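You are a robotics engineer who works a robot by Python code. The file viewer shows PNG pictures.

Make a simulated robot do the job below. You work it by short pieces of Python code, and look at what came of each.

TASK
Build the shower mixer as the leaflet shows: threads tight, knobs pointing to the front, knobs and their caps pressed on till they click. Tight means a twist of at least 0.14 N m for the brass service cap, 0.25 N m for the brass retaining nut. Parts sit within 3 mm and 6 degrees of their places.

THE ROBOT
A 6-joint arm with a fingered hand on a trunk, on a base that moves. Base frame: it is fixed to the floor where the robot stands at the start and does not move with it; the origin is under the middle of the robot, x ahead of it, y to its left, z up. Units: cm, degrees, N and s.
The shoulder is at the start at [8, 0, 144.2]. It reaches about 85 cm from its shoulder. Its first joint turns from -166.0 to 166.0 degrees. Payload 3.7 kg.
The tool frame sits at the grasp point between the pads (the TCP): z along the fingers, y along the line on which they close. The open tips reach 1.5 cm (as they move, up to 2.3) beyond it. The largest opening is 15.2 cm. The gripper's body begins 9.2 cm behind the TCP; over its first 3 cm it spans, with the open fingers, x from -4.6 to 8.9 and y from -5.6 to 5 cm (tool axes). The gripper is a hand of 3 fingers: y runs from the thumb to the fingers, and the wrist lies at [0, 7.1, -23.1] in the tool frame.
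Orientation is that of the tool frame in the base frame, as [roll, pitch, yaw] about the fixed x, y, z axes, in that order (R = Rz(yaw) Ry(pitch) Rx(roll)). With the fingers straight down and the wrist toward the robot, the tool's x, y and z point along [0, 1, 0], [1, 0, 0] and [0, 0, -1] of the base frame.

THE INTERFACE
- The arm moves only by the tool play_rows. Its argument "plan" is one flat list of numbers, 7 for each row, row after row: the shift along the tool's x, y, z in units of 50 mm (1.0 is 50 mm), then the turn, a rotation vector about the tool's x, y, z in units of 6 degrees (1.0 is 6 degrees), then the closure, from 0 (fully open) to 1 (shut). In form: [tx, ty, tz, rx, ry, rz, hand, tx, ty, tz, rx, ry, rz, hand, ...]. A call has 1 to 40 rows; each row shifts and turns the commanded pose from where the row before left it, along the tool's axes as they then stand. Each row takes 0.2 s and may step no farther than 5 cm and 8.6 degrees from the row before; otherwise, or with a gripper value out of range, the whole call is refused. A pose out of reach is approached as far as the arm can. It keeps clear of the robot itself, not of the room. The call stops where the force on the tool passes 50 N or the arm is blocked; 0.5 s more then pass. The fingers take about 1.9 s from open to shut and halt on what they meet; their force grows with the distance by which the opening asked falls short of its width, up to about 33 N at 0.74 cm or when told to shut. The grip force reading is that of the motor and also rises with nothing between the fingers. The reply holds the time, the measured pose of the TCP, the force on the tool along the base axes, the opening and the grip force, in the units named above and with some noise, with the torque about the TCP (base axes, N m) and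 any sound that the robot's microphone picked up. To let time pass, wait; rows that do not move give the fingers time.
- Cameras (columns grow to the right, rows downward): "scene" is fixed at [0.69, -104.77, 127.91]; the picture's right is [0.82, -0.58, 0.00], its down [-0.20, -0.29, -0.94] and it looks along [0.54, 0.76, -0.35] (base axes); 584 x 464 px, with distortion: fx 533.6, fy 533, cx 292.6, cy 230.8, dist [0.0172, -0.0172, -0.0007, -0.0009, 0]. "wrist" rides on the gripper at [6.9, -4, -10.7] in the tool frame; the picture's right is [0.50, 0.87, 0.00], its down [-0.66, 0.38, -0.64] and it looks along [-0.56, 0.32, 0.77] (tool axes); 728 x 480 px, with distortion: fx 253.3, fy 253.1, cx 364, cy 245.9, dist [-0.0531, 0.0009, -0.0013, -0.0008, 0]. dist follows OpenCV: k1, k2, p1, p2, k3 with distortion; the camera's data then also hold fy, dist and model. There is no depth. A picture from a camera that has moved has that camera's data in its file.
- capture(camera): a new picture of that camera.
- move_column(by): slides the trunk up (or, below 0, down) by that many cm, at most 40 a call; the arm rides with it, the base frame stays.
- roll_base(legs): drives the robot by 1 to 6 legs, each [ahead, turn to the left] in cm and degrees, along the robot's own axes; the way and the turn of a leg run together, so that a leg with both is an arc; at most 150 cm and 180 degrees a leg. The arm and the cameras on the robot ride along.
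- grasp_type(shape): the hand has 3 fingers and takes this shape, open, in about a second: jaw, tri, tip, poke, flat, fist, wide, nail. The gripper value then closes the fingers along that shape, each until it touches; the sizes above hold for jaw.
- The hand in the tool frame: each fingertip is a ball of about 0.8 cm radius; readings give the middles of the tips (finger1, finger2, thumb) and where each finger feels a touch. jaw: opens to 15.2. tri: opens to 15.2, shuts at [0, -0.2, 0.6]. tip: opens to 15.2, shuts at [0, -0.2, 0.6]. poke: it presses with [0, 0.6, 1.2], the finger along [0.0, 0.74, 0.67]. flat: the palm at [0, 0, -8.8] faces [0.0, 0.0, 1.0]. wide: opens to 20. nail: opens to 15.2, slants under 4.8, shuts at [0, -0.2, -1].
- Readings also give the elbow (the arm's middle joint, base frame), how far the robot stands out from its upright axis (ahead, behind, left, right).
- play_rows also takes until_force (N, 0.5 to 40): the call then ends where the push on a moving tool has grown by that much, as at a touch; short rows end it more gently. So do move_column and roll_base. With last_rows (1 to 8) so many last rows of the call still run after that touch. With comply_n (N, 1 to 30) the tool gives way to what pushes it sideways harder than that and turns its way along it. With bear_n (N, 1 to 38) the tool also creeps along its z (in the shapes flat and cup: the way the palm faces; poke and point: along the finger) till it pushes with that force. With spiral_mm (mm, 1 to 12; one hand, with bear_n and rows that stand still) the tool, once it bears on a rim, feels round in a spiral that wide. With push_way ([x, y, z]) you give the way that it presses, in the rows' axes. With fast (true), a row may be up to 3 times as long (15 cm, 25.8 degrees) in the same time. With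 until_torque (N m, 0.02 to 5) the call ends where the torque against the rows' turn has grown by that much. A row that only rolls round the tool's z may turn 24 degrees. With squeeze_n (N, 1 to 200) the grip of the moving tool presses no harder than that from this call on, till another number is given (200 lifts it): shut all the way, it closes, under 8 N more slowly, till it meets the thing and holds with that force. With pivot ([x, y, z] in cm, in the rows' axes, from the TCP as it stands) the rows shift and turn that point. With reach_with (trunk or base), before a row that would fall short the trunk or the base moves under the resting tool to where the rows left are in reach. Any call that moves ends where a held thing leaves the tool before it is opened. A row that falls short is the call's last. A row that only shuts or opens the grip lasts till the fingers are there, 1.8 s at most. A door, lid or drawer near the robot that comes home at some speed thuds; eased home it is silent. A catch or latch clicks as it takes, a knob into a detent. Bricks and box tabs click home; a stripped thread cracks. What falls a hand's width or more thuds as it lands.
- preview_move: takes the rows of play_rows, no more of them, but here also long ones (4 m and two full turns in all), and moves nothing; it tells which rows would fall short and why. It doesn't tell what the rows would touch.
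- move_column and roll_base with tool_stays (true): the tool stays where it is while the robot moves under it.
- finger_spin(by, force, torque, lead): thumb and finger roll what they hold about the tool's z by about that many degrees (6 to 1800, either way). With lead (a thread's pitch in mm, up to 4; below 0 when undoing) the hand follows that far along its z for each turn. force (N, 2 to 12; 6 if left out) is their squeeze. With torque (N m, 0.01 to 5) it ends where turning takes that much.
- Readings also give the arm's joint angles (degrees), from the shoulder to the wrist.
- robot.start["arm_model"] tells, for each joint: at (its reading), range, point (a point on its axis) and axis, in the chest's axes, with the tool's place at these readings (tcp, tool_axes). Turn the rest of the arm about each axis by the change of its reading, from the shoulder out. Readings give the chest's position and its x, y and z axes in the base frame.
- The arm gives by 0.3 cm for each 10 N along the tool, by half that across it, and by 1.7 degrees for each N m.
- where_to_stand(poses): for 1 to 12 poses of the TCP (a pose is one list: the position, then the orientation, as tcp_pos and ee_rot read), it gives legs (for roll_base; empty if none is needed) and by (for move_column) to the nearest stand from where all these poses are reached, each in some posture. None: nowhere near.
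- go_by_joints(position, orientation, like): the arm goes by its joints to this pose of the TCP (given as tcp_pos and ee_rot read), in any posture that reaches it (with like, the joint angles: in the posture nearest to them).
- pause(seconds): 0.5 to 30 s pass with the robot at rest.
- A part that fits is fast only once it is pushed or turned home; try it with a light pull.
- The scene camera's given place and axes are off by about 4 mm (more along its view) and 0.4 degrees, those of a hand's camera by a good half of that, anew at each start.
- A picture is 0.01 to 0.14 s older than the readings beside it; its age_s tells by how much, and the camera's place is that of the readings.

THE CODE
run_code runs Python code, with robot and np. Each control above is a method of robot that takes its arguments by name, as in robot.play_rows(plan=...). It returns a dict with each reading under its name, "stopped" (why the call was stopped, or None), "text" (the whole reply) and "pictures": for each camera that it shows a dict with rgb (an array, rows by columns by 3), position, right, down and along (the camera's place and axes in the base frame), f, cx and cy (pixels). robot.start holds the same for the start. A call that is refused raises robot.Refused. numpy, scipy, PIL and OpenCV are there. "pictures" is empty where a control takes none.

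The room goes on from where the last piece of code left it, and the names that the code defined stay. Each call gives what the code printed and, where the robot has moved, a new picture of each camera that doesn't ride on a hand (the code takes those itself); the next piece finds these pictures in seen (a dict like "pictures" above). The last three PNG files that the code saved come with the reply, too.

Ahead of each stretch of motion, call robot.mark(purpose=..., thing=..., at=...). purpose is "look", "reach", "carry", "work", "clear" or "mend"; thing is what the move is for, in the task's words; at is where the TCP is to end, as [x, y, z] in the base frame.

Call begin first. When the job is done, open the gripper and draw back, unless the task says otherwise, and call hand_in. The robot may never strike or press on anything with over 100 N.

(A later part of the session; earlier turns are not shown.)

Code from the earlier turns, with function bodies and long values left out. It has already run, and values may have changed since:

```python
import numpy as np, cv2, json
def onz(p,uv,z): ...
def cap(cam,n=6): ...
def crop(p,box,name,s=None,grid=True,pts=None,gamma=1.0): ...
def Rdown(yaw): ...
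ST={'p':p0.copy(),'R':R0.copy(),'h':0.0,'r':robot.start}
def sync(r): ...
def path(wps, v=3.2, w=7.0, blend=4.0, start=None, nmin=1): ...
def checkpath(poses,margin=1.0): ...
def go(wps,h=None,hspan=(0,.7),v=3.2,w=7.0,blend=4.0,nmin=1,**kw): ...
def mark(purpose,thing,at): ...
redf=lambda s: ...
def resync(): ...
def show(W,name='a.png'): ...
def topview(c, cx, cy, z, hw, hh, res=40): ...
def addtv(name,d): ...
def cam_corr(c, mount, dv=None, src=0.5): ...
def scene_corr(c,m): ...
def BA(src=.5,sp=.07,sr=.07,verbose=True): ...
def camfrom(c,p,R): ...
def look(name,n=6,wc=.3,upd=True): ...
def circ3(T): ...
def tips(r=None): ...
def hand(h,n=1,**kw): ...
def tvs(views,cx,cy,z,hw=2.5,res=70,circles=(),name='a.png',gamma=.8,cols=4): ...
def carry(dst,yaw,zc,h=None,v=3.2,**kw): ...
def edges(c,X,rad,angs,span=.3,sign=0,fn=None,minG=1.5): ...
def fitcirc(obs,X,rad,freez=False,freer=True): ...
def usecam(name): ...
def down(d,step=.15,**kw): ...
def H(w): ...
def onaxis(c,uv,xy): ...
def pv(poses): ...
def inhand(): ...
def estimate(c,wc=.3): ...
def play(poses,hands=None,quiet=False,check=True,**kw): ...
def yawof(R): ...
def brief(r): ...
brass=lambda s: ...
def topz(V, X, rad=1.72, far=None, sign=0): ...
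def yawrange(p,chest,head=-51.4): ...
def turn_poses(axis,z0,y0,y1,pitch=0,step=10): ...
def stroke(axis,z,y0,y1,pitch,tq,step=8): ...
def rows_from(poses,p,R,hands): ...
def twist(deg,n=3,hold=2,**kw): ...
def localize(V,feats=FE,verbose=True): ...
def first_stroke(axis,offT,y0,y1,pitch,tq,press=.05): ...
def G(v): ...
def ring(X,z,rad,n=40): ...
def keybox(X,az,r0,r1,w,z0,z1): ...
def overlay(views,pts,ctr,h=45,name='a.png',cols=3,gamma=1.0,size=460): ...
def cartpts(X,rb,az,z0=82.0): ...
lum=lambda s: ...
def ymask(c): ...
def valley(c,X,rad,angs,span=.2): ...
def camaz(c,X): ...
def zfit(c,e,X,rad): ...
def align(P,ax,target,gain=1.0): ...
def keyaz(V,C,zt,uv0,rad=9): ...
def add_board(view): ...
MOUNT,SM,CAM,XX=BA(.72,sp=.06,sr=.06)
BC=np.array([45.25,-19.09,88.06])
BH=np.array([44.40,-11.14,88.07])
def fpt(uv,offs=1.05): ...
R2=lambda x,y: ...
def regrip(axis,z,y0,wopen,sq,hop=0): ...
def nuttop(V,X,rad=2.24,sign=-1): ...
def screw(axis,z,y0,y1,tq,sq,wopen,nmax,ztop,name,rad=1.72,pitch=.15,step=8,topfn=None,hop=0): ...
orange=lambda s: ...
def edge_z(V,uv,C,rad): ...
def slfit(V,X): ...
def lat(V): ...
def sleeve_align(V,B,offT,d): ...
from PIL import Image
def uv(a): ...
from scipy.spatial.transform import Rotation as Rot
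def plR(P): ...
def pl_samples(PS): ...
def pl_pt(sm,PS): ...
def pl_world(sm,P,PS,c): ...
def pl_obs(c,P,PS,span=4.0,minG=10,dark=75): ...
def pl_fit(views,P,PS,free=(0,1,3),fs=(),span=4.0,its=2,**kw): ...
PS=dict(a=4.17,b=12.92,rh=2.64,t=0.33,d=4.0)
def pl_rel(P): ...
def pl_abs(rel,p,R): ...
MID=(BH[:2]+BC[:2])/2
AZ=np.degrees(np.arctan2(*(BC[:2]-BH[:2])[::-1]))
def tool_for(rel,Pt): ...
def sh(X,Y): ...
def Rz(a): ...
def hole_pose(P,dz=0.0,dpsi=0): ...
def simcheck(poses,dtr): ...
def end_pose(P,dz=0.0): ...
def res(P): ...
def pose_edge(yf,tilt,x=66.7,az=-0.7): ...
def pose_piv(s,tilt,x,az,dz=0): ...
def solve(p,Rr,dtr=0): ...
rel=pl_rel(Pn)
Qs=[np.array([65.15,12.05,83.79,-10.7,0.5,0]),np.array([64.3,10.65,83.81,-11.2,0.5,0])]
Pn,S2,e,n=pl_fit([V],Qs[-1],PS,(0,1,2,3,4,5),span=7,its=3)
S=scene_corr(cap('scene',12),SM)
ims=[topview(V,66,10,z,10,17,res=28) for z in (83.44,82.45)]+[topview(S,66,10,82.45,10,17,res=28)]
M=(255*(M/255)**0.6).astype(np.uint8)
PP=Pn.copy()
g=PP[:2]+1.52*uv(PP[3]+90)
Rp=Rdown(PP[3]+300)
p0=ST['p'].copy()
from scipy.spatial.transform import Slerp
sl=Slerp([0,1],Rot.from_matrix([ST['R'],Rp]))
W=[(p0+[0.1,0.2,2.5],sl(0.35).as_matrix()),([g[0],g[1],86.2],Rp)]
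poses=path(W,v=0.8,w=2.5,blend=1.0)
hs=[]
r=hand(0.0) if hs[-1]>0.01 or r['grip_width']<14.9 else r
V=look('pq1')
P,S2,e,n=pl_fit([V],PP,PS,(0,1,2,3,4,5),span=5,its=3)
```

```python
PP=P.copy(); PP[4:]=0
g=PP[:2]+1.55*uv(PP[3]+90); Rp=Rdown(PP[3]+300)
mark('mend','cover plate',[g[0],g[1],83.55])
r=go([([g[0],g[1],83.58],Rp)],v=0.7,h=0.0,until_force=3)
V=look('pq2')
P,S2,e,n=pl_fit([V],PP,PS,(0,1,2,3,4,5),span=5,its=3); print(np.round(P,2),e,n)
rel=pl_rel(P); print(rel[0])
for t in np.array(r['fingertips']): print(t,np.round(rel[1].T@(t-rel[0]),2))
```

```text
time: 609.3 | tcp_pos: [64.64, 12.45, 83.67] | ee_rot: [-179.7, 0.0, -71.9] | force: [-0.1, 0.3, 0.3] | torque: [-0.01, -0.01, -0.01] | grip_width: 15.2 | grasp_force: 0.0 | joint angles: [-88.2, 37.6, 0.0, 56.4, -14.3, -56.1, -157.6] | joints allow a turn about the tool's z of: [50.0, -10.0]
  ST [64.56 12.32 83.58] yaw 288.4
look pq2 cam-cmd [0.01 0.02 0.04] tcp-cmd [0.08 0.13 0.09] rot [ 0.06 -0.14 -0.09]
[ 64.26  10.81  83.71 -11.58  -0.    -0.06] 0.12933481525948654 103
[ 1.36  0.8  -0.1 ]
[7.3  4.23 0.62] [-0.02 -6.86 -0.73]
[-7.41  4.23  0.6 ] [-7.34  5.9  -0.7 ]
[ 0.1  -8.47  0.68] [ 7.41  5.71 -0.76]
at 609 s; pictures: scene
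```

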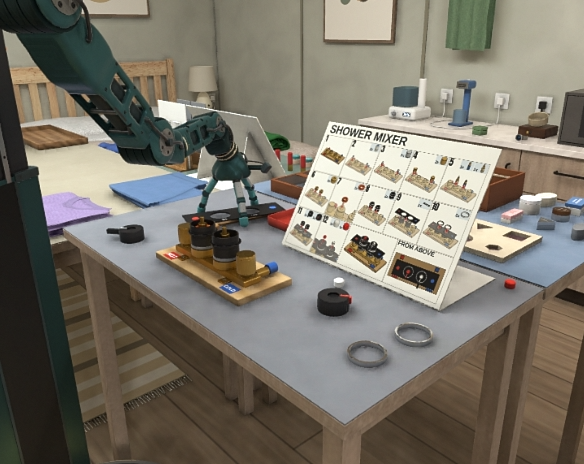

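```python
p1=ST['p']+[0,0,-0.1]
r=play([(p1,ST['R']),(p1,ST['R']),(p1,ST['R']),(p1,ST['R'])],[H(9.5)]*4,squeeze_n=6)
V=look('pq3'); show(V)
P,S2,e,n=pl_fit([V],P,PS,(0,1,2,3,4,5),span=7,its=3); print(np.round(P,2),e,n)
rel=pl_rel(P); print(rel[0])
for t in np.array(r['fingertips']): print(t,np.round(rel[1].T@(t-rel[0]),2))
```

```text
time: 611.2 | tcp_pos: [64.72, 12.21, 83.58] | ee_rot: [-179.6, 0.0, -71.9] | force: [-0.1, 0.4, 0.6] | mean force: [0.05, 0.12, -0.06] | torque: [0.06, -0.03, 0.04] | grip_width: 10.48 | grasp_force: 5.7 | touch: [[5.35, 3.1, 0.08], [-4.44, 3.07, 0.14], [0.56, -5.56, 0.14]] | joint angles: [-88.1, 37.4, 0.0, 56.4, -14.2, -55.8, -157.6] | joints allow a turn about the tool's z of: [50.0, -10.0]
  ST [64.59 12.36 83.52] yaw 288.3
look pq3 cam-cmd [ 0.16 -0.09 -0.  ] tcp-cmd [ 0.13 -0.15  0.06] rot [ 0.1  -0.1  -0.09]
[ 64.21  10.8   83.28 -10.33  -1.43   1.96] 0.11321322581262405 61
[1.26 0.92 0.24]
[5.65 3.3  0.63] [ 0.02 -4.98 -0.53]
[-4.83  2.81  0.62] [-4.55  4.46 -0.43]
[ 0.   -5.9   0.59] [ 5.4   4.36 -0.02]
at 611 s; pictures: scene, a.png
```

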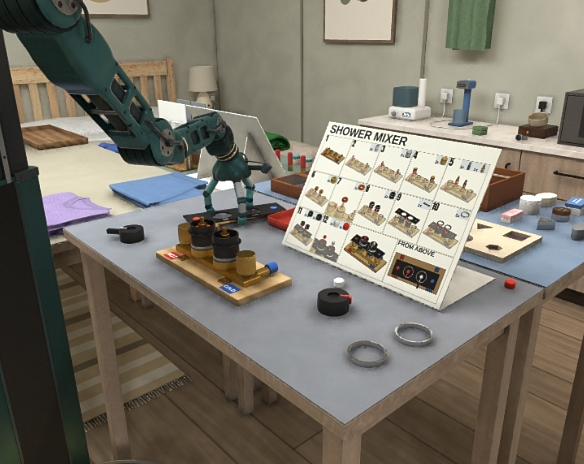

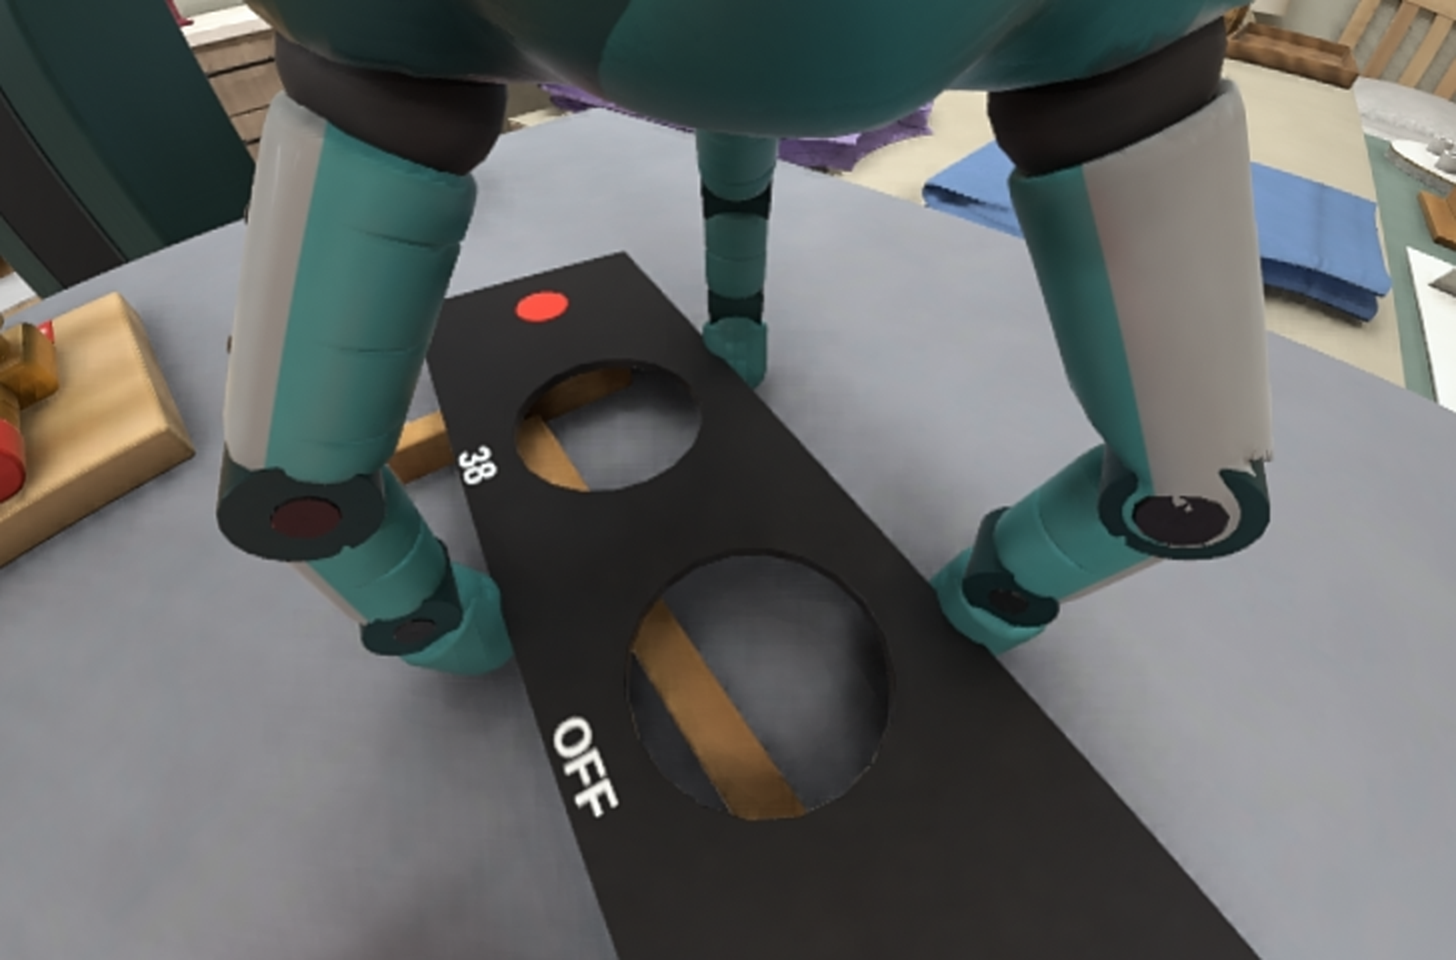

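```python
def pl_fit2(V,P0,spans=(10,6,3)):
    best=None
    for dy in (0,-0.3,0.3):
        P=np.array(P0,float); P[:2]+=dy*uv(P[3]+90)
        P,_,e,n=pl_fit([V],P,PS,(0,1,3),span=spans[0],its=1)
        P,_,e,n=pl_fit([V],P,PS,(0,1,2,3,4,5),span=spans[1],its=1)
        P,_,e,n=pl_fit([V],P,PS,(0,1,2,3,4,5),span=spans[2],its=2)
        if best is None or n/(e+0.1)>best[2]/(best[1]+0.1): best=(P,e,n)
    return best
P,e,n=pl_fit2(V,PP); print(np.round(P,2),e,n)
rel=pl_rel(P); print(rel[0])
for t in np.array(r['fingertips']): print(t,np.round(rel[1].T@(t-rel[0]),2))
for t in np.array(r['touch']): print(t,np.round(rel[1].T@(t-rel[0]),2))
```

```text
[ 64.35  10.4   83.78 -11.47  -0.59   0.16] 0.10646357282822064 100
[ 1.68  0.9  -0.26]
[5.65 3.3  0.63] [-0.11 -4.62 -0.95]
[-4.83  2.81  0.62] [-4.87  4.73 -0.85]
[ 0.   -5.9   0.59] [ 5.09  4.84 -0.75]
[5.35 3.1  0.08] [-0.09 -4.27 -0.4 ]
[-4.44  3.07  0.14] [-4.91  4.25 -0.37]
[ 0.56 -5.56  0.14] [ 5.07  4.17 -0.31]
at 611 s; pictures: none, as the robot has not moved
```

```python
mark('carry','cover plate',[46.8,-14.9,90.0])
p0=ST['p'].copy(); R0=ST['R'].copy()
poses=path([(p0+[0,0,1.2],R0)],v=0.35); poses+= [poses[-1]]*3
r=play(poses)
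V=look('pq4'); show(V)
P,e,n=pl_fit2(V,pl_abs(rel,ST['p'],ST['R'])); print(np.round(P,2),e,n)
rel=pl_rel(P); print(rel[0])
for t in np.array(r['fingertips']): print(t,np.round(rel[1].T@(t-rel[0]),2))
print(r.get('touch'))
```

```text
time: 612.8 | tcp_pos: [64.63, 12.29, 84.81] | ee_rot: [-179.7, 0.1, -71.9] | force: [0.3, -0.1, -0.9] | mean force: [-0.27, -0.13, -1.56] | torque: [0.05, -0.01, -0.01] | grip_width: 10.42 | grasp_force: 6.3 | touch: [[5.26, 3.09, 0.15], [-4.41, 3.12, 0.14], [0.54, -5.62, 0.15]] | joint angles: [-88.1, 37.2, 0.0, 59.4, -13.8, -58.6, -158.4] | joints allow a turn about the tool's z of: [50.0, -10.0]
  ST [64.69 12.28 84.73] yaw 288.2
look pq4 cam-cmd [-0.06  0.03  0.  ] tcp-cmd [-0.06  0.01  0.08] rot [ 0.    0.06 -0.06]
[ 64.3   10.41  85.01 -11.42  -0.4    0.69] 0.13208393733433663 117
[ 1.69  0.92 -0.27]
[5.65 3.3  0.63] [-0.1  -4.61 -0.94]
[-4.65  2.73  0.55] [-4.68  4.63 -0.84]
[ 0.06 -5.79  0.63] [ 5.05  4.73 -0.77]
[[5.26, 3.09, 0.15], [-4.41, 3.12, 0.14], [0.54, -5.62, 0.15]]
at 613 s; pictures: scene, a.png
```

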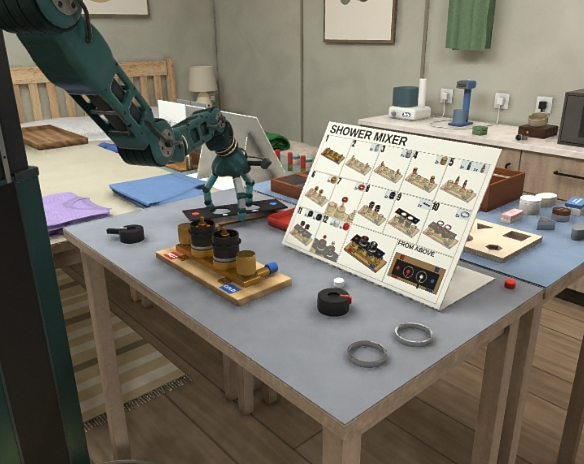

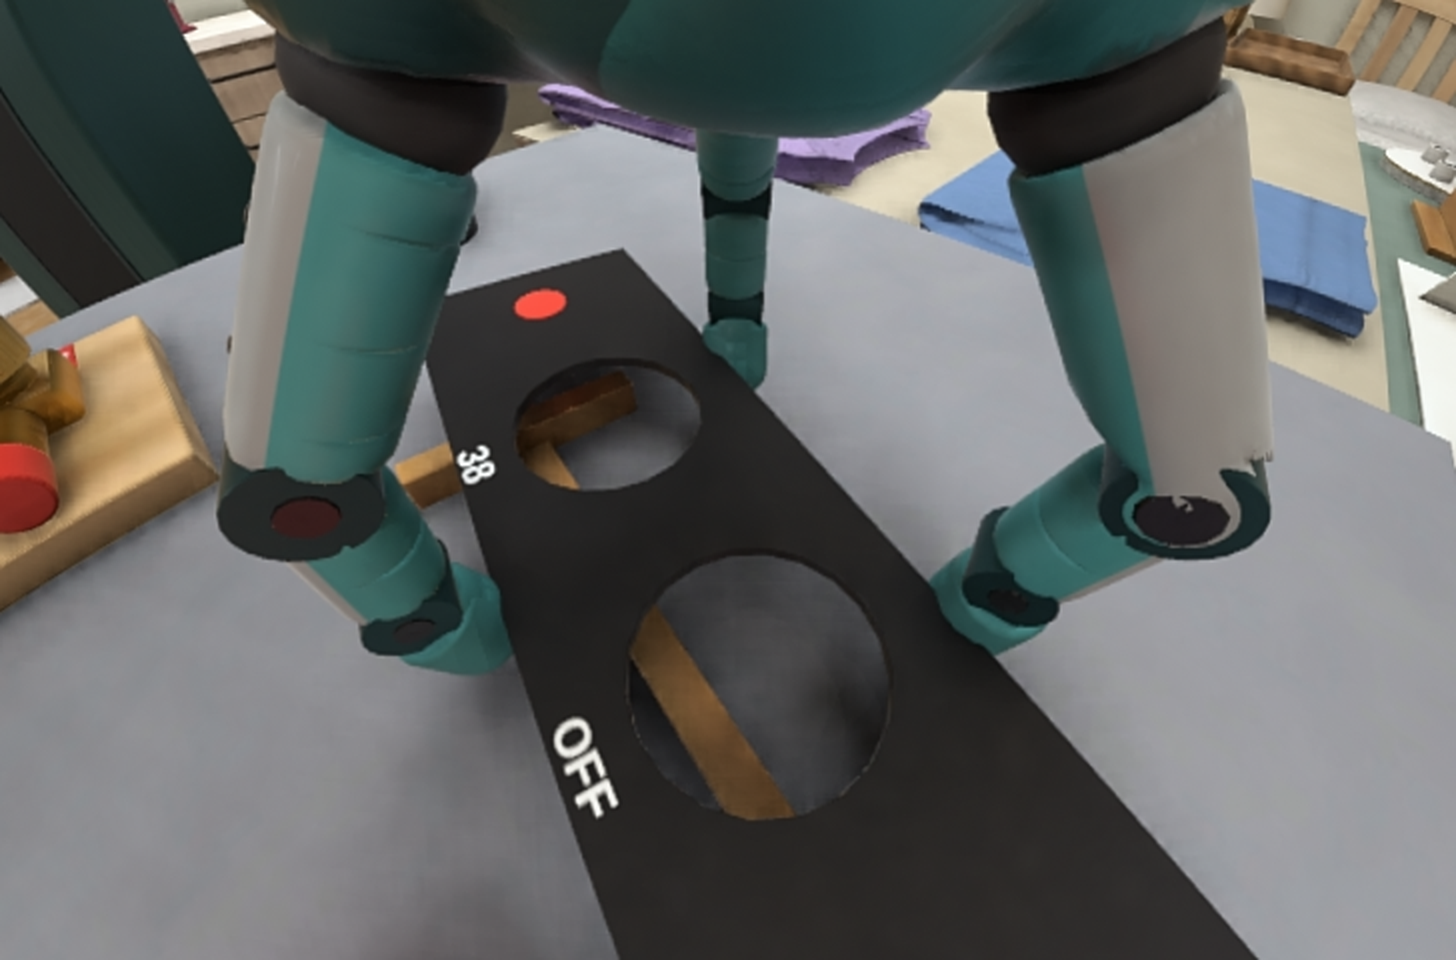

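```python
r=robot.move_column(by=6.5); ST['r']=r; sync(r); print(r['text'][:330])
V=look('pq5')
P,e,n=pl_fit2(V,pl_abs(rel,ST['p'],ST['R'])); print(np.round(P,2),e,n)
rel=pl_rel(P); print(rel[0])
pt,Rt=tool_for(rel,np.r_[MID,95.3,AZ,0,0]); print(pt,yawof(Rt),Rt[:,2])
LQ=np.array([[64.5,-9.9,82],[78,-8.4,108.5],[82,-51,108.5],[68.5,-52.5,82]])
LP=np.array([(LQ[0]*(1-a)+LQ[1]*a)*(1-b)+(LQ[3]*(1-a)+LQ[2]*a)*b for a in np.linspace(0,1,30) for b in np.linspace(0,1,44)])
def leafclear(pts): return min(np.linalg.norm(LP-p,axis=1).min() for p in pts)
OUT=np.array([[x,y,0] for x in np.linspace(-12.9,12.9,8) for y in(-4.2,0,4.2)])
W=[([61.0,11.0,94.6],Rdown(282)),([51.5,-0.5,95.2],Rdown(250)),(pt,Rt)]
poses=path(W,v=1.8,w=4,blend=5)
print(len(poses),checkpath(poses))
print([round(leafclear([p+Rr@(rel[0]+rel[1]@X) for X in OUT]),1) for p,Rr in poses]); pv(poses)
```

```text
time: 614.1
tcp_pos: [64.63, 12.34, 91.28]
ee_rot: [-179.7, 0.0, -71.9]
force: [0.4, 0.3, -1.4]
torque: [0.03, 0.0, 0.0]
grip_width: 10.42
grasp_force: 6.3
shape: tip
fingertips: [[5.65, 3.3, 0.63], [-4.65, 2.73, 0.55], [0.06, -5.79, 0.63]]
touch: [[5.27, 3.14, 0.14], [-4.39, 3.11, 0.1], [0.6, -5.68, 0.28]]
joint angles: [-88.1,
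look pq5 cam-cmd [-0.08 -0.14 -0.04] tcp-cmd [0. 0. 0.] rot [0.02 0.09 0.05]
[ 64.23  10.39  91.51 -11.39  -0.36   0.68] 0.1686519035386892 160
[ 1.68  0.93 -0.25]
[ 46.73 -14.9   95.06] 215.63983899131065 [ 0.01 -0.01 -1.  ]
21 (np.float64(6.3), (20, array([ -75.,   -0.,  125.,  -43., -109., -122.])))
[np.float64(13.7), np.float64(12.5), np.float64(10.9), np.float64(9.2), np.float64(7.6), np.float64(6.6), np.float64(6.6), np.float64(7.2), np.float64(7.5), np.float64(7.2), np.float64(7.7), np.float64(8.9), np.float64(10.3), np.float64(11.6), np.float64(13.0), np.float64(14.3), np.float64(15.7), np.float64(17.2), np.float64(18.6), np.float64(19.7), np.float64(20.1)]
preview: every row is in reach
at 614 s; pictures: scene
```

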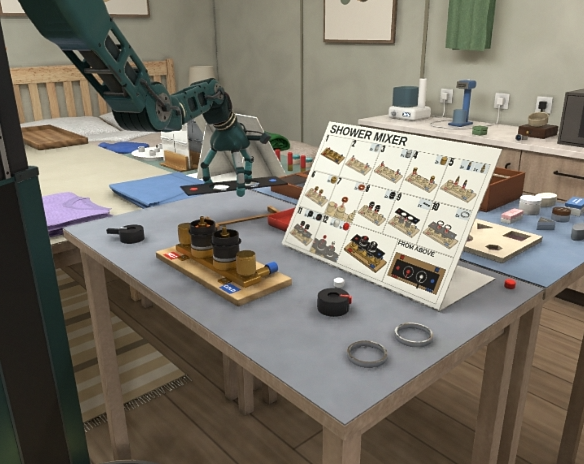

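```python
mark('carry','cover plate',[pt[0],pt[1],90.0])
r=play(poses)
V=look('pr1'); show(V)
P,e,n=pl_fit2(V,pl_abs(rel,ST['p'],ST['R'])); print(np.round(P,2),e,n)
rel=pl_rel(P); print(rel[0], r['fingertips'])
crop(V,(250,40,560,300),'b.png',gamma=0.6)
```

```text
time: 618.7 | tcp_pos: [46.85, -14.97, 95.22] | ee_rot: [-178.9, 0.0, -144.2] | force: [-0.7, -0.2, -2.2] | torque: [-0.01, -0.02, -0.01] | grip_width: 10.43 | grasp_force: 5.9 | touch: [[5.36, 3.11, 0.15], [-4.43, 3.14, 0.12], [0.58, -5.67, 0.23]] | joint angles: [-75.2, 0.1, 0.0, 125.1, -42.6, -108.9, -122.5] | joints allow a turn about the tool's z of: [10.0, -50.0]
  ST [ 46.73 -14.9   95.06] yaw 215.6
look pr1 cam-cmd [ 0.08  0.04 -0.03] tcp-cmd [ 0.12 -0.07  0.16] rot [ 0.01 -0.01  0.12]
[ 44.87 -15.15  95.34 -83.8   -0.25   0.31] 0.14478542322166799 131
[ 1.71  0.91 -0.28] [[5.65, 3.3, 0.63], [-4.65, 2.73, 0.55], [0.06, -5.79, 0.63]]
at 619 s; pictures: scene, a.png, b.png
```

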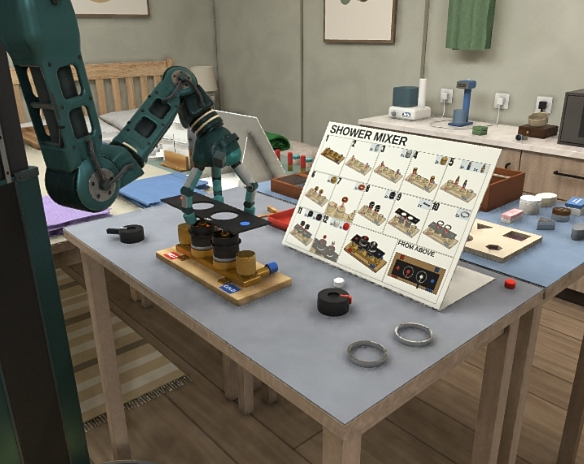

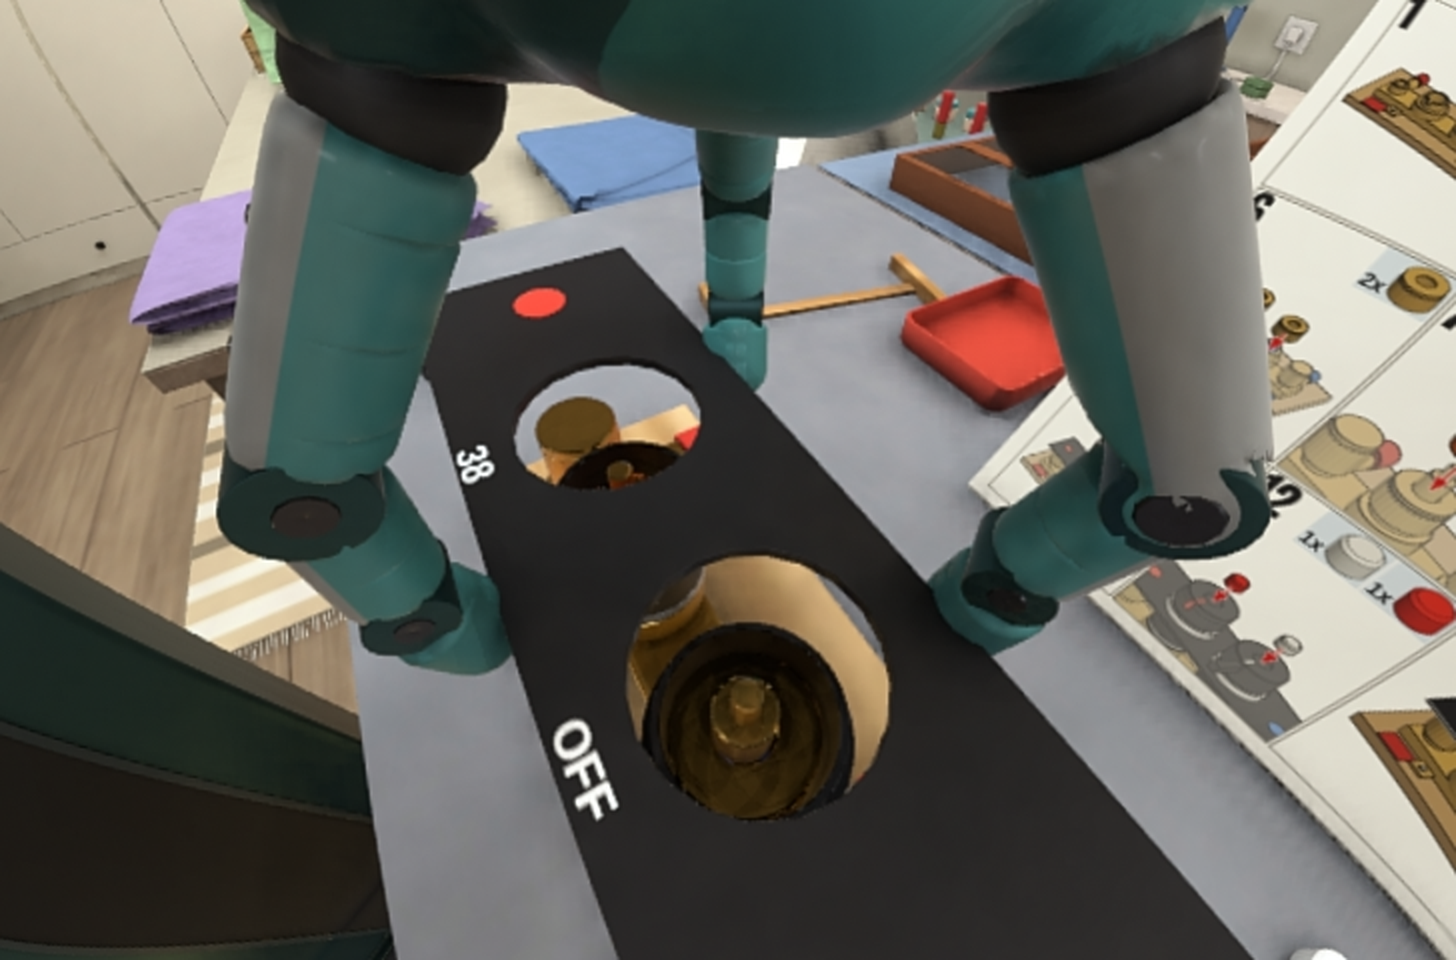

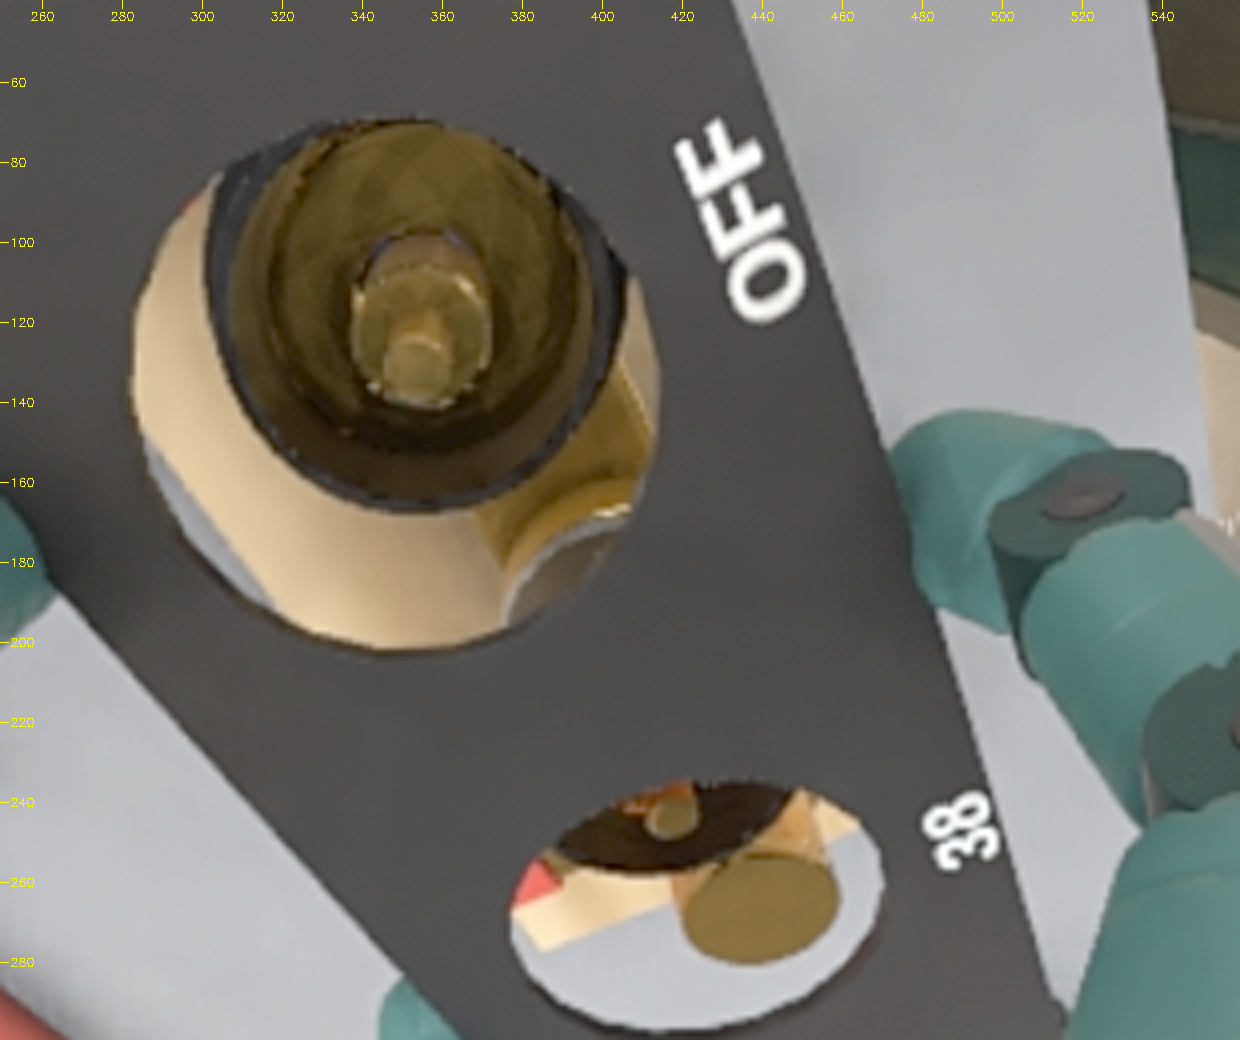

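```python
print(onz(V,(354,132.5),92.85),onz(V,(417.6,244),92.85))
def rimfit(V,C,z,rad,angs,span=0.3,sign=0):
    obs=edges(V,np.r_[C[:2],z],rad,angs,span=span,sign=sign)
    return obs
o=edges(V,np.r_[BC[:2],91.3],2.55,np.arange(-20,150,6),span=0.3,sign=1); print(type(o),len(o))
overlay([V],list(ring(BC,91.3,2.55))+list(ring(BH,91.3,2.55)),np.r_[MID,92],h=130,cols=1,size=1100,gamma=0.6)
```

```text
[ 45.23 -18.95  92.85] [ 44.43 -11.15  92.85]
<class 'numpy.ndarray'> 29
at 619 s; pictures: a.png
```

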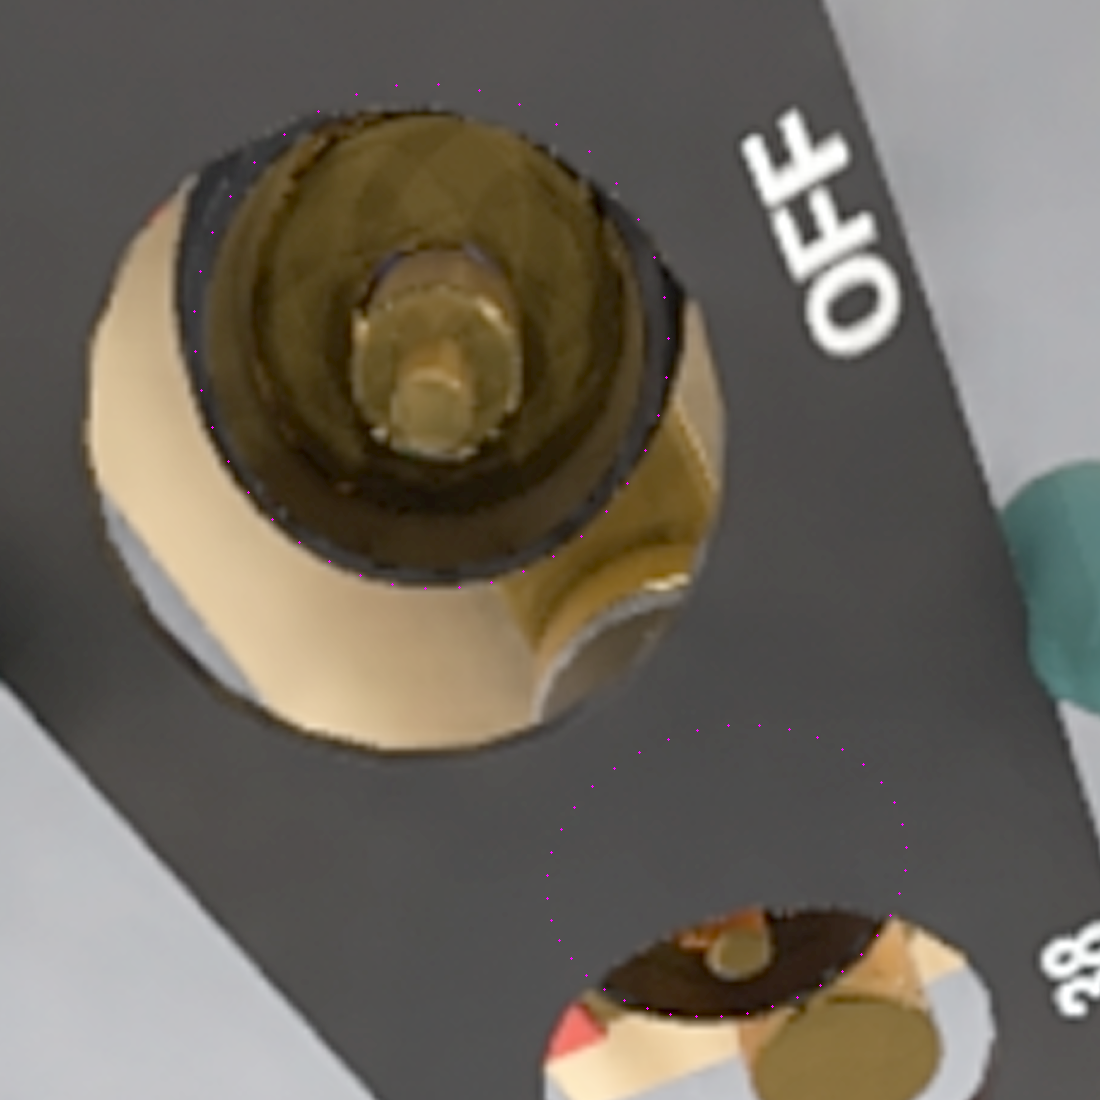

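```python
pt,Rt=tool_for(rel,np.r_[MID,92.0,AZ,0,0]); print(pt)
r=go([(pt,Rt)],v=0.8)
V=look('pr2')
P,e,n=pl_fit2(V,pl_abs(rel,ST['p'],ST['R'])); print(np.round(P,2),e,n)
rel=pl_rel(P); print(rel[0])
overlay([V],list(ring(BC,91.3,2.55))+list(ring(BH,91.3,2.55)),np.r_[MID,91.5]+[0.3,-1.5,0],h=135,cols=1,size=1200,gamma=0.5)
```

```text
[ 46.75 -14.86  91.75]
time: 620.3 | tcp_pos: [46.83, -14.92, 91.77] | ee_rot: [-178.5, 0.1, -144.3] | force: [0.5, 0.0, -1.3] | torque: [-0.02, -0.04, -0.04] | grip_width: 10.4 | grasp_force: 6.0 | touch: [[5.28, 3.17, 0.14], [-4.33, 3.11, 0.09], [0.59, -5.6, 0.23]] | joint angles: [-75.6, -2.5, 0.0, 120.0, -41.7, -103.0, -117.0] | joints allow a turn about the tool's z of: [20.0, -50.0]
  ST [ 46.75 -14.86  91.75] yaw 215.7
look pr2 cam-cmd [ 0.01 -0.17  0.08] tcp-cmd [ 0.08 -0.06  0.02] rot [-0.08 -0.03  0.11]
[ 44.85 -15.22  92.06 -83.77  -0.15  -0.01] 0.1209672090807576 119
[ 1.71  0.9  -0.29]
at 620 s; pictures: scene, a.png
```

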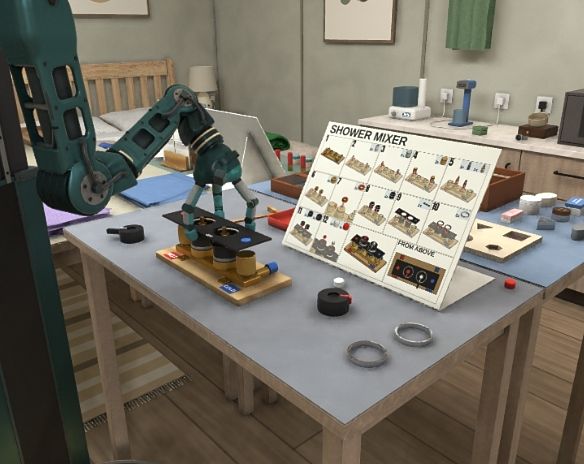

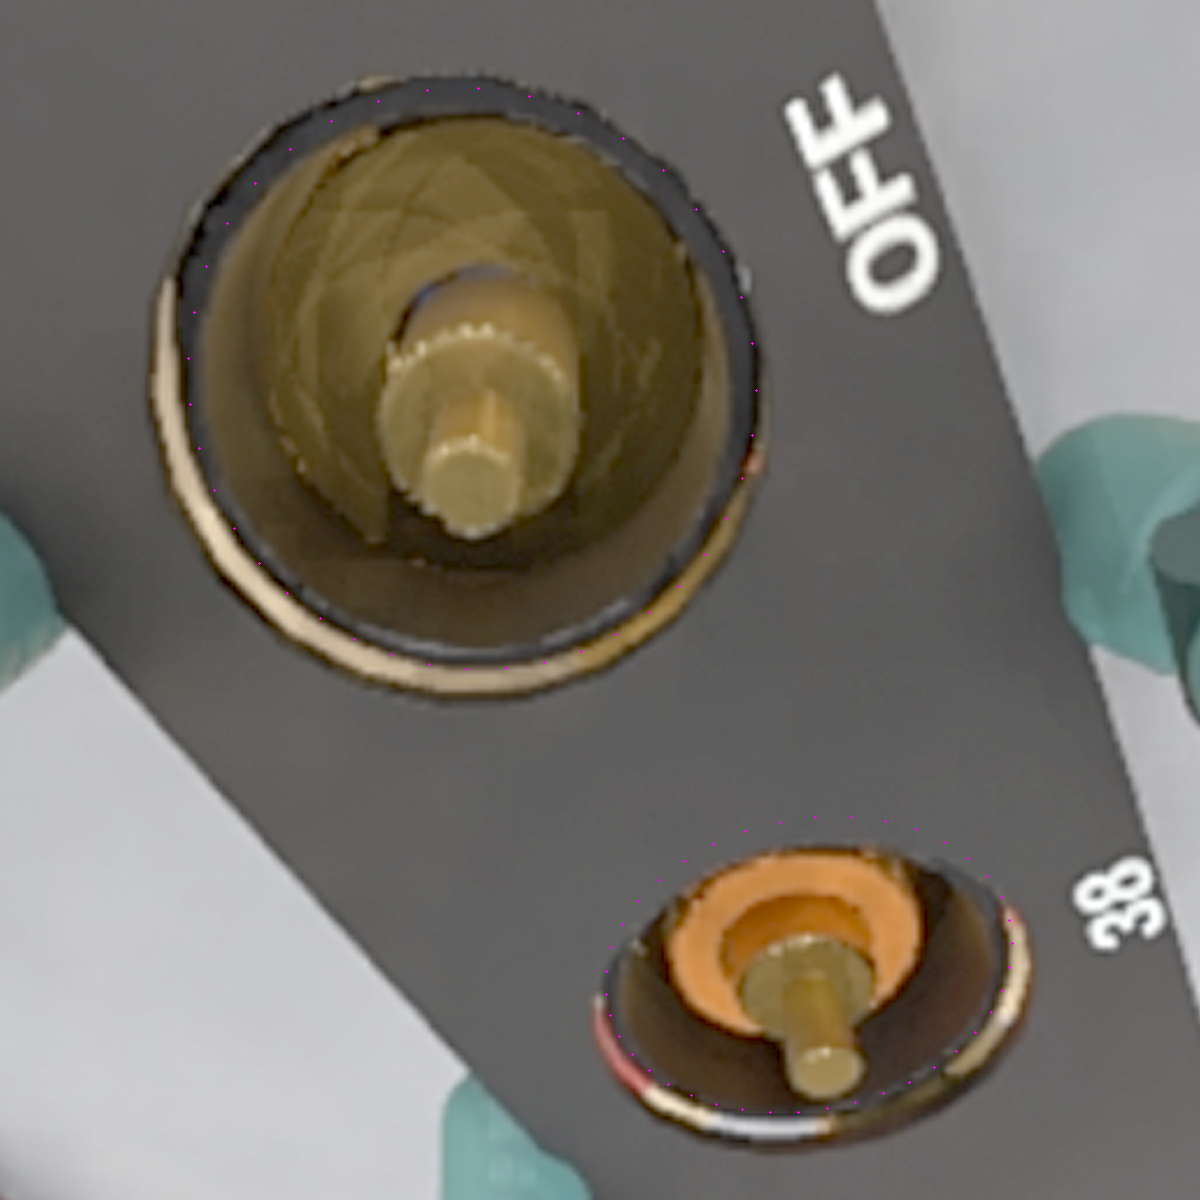

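```python
d=np.array([44.83,-15.09])-P[:2]; p0=ST['p'].copy(); R0=ST['R'].copy()
W=[(p0+[d[0],d[1],-0.2],R0),(p0+[d[0],d[1],-2.3],R0)]
r=go(W,v=0.3,blend=0.15,until_force=2.5)
V=look('pr3'); 
P,e,n=pl_fit2(V,pl_abs(rel,ST['p'],ST['R'])); print(np.round(P,2),e,n)
print(pl_rel(P)[0]); show(V)
S=scene_corr(cap('scene',12),SM)
crop(S,(150,190,290,300),'b.png',gamma=0.7)
```

```text
time: 622.8 | tcp_pos: [46.85, -14.84, 89.99] | ee_rot: [-178.6, 0.2, -144.1] | force: [-1.1, -0.3, -1.0] | torque: [0.0, -0.04, 0.02] | grip_width: 9.65 | grasp_force: 1.1 | touch: [[5.27, 3.13, -1.46], [-4.23, 3.18, -0.07], [0.59, -5.51, -0.22]] | joint angles: [-75.9, -3.3, 0.0, 116.6, -41.2, -100.0, -113.9] | joints allow a turn about the tool's z of: [20.0, -50.0] | stopped in row 10: the force on the tool changed by as much as was asked; the commanded pose now lies on the row's line, as far along as the tool got
  ST [ 46.75 -14.83  89.88] yaw 215.8
look pr3 cam-cmd [ 0.04  0.02 -0.04] tcp-cmd [ 0.1  -0.01  0.11] rot [ 0.   -0.04  0.1 ]
[ 45.09 -15.23  89.83 -82.17   0.1    2.99] 0.10349050970014485 57
[1.62 0.67 0.03]
at 623 s; pictures: scene, a.png, b.png
```

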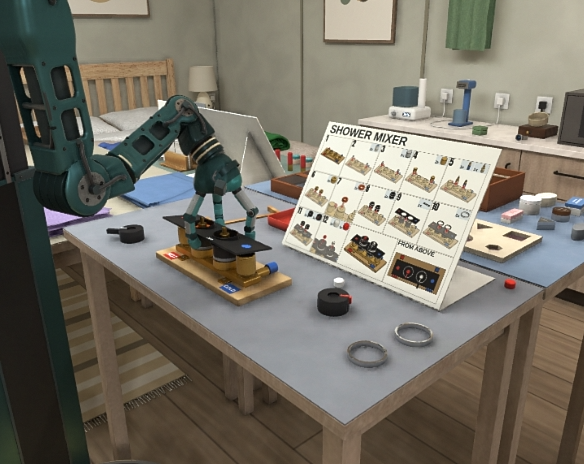

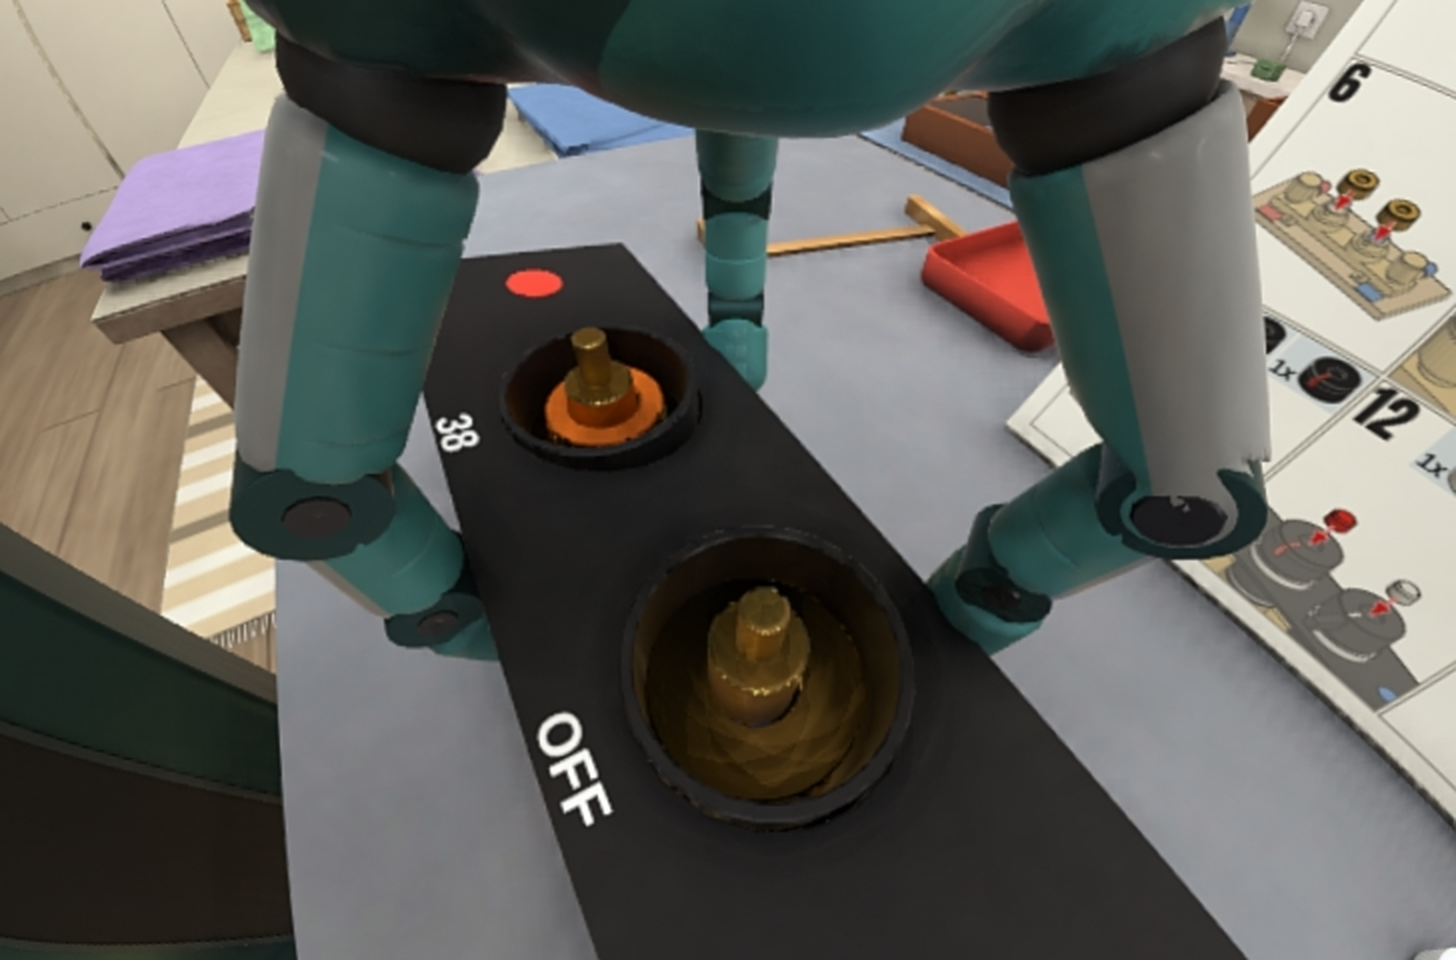

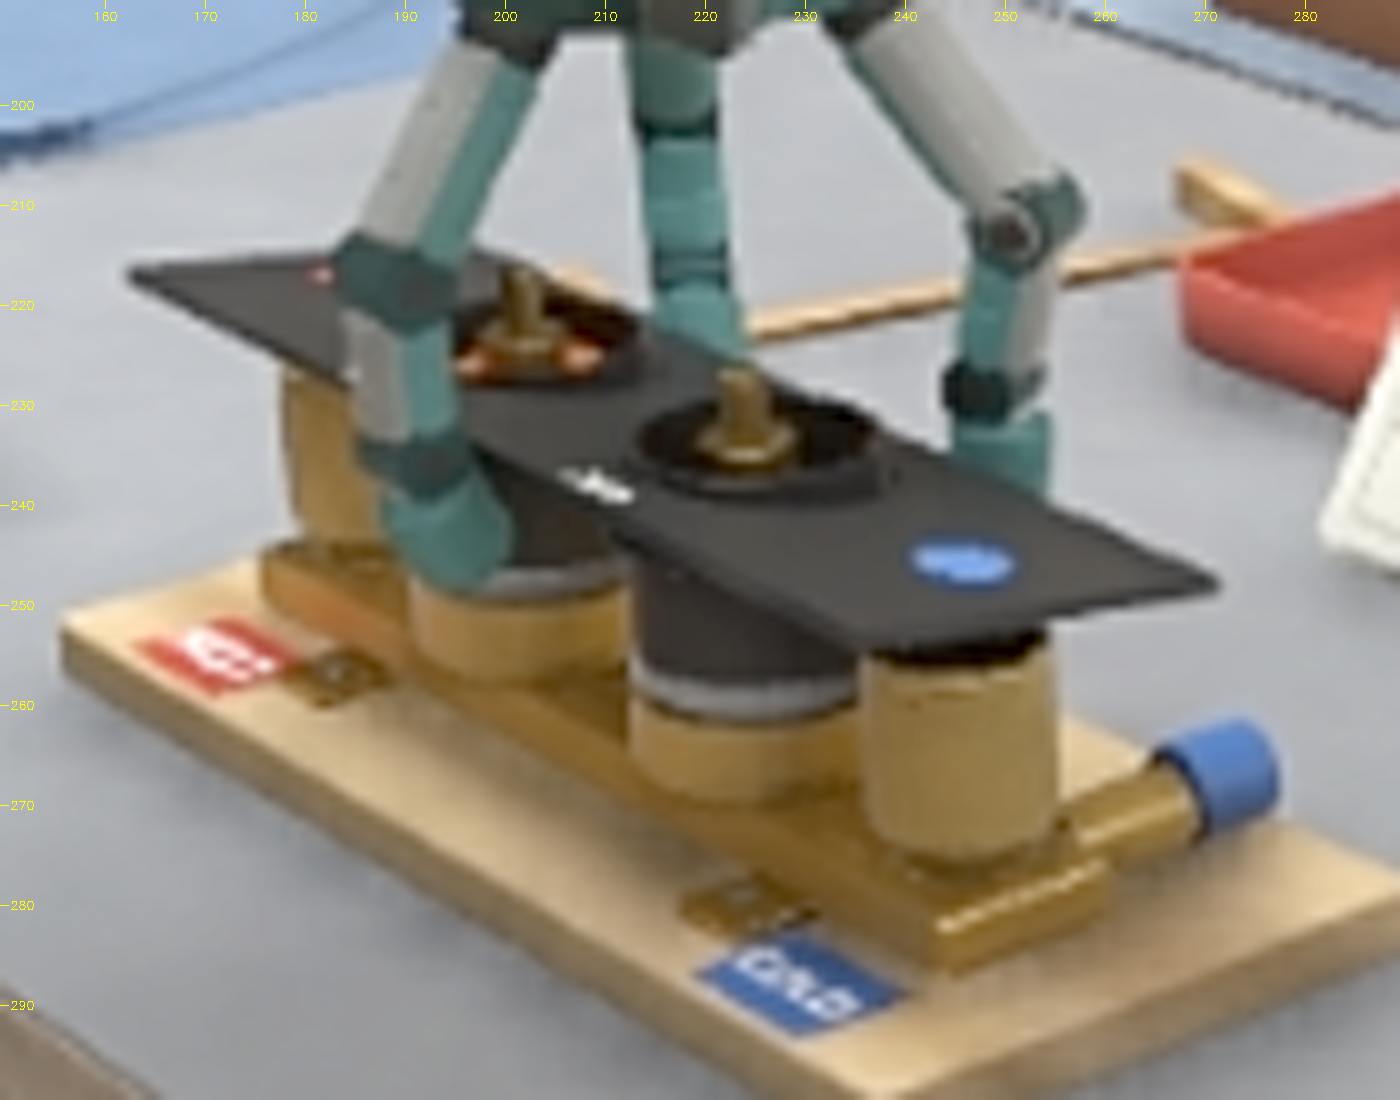

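```python
P,e,n=pl_fit2(V,np.r_[MID,91.0,AZ,-9,0]); print(np.round(P,2),e,n)
Rm=plR(P)
for sg,C in((-1,BH),(1,BC)):
    for y in(-2.64,2.64):
        X=P[:3]+Rm@np.array([sg*4,y,-0.33]); print(sg,y,np.round(X,2),'dist from axis',round(np.linalg.norm(X[:2]-C[:2]),2))
overlay([V],list(ring(BC,91.3,2.55))+list(ring(BH,91.3,2.55)),np.r_[MID,91.5]+[0.3,-1.5,0],h=135,cols=1,size=1200,gamma=0.45)
print(r['fingertips'])
```

```text
[ 44.88 -15.17  91.01 -83.88 -10.56   0.24] 0.17237093070753132 71
-1 -2.64 [ 41.82 -11.48  91.19] dist from axis 2.61
-1 2.64 [ 46.98 -10.92  90.22] dist from axis 2.59
1 -2.64 [ 42.67 -19.43  91.16] dist from axis 2.6
1 2.64 [ 47.83 -18.88  90.19] dist from axis 2.59
[[5.05, 2.96, 0.59], [-4.54, 2.57, 0.55], [0.06, -5.79, 0.63]]
at 623 s; pictures: a.png
```

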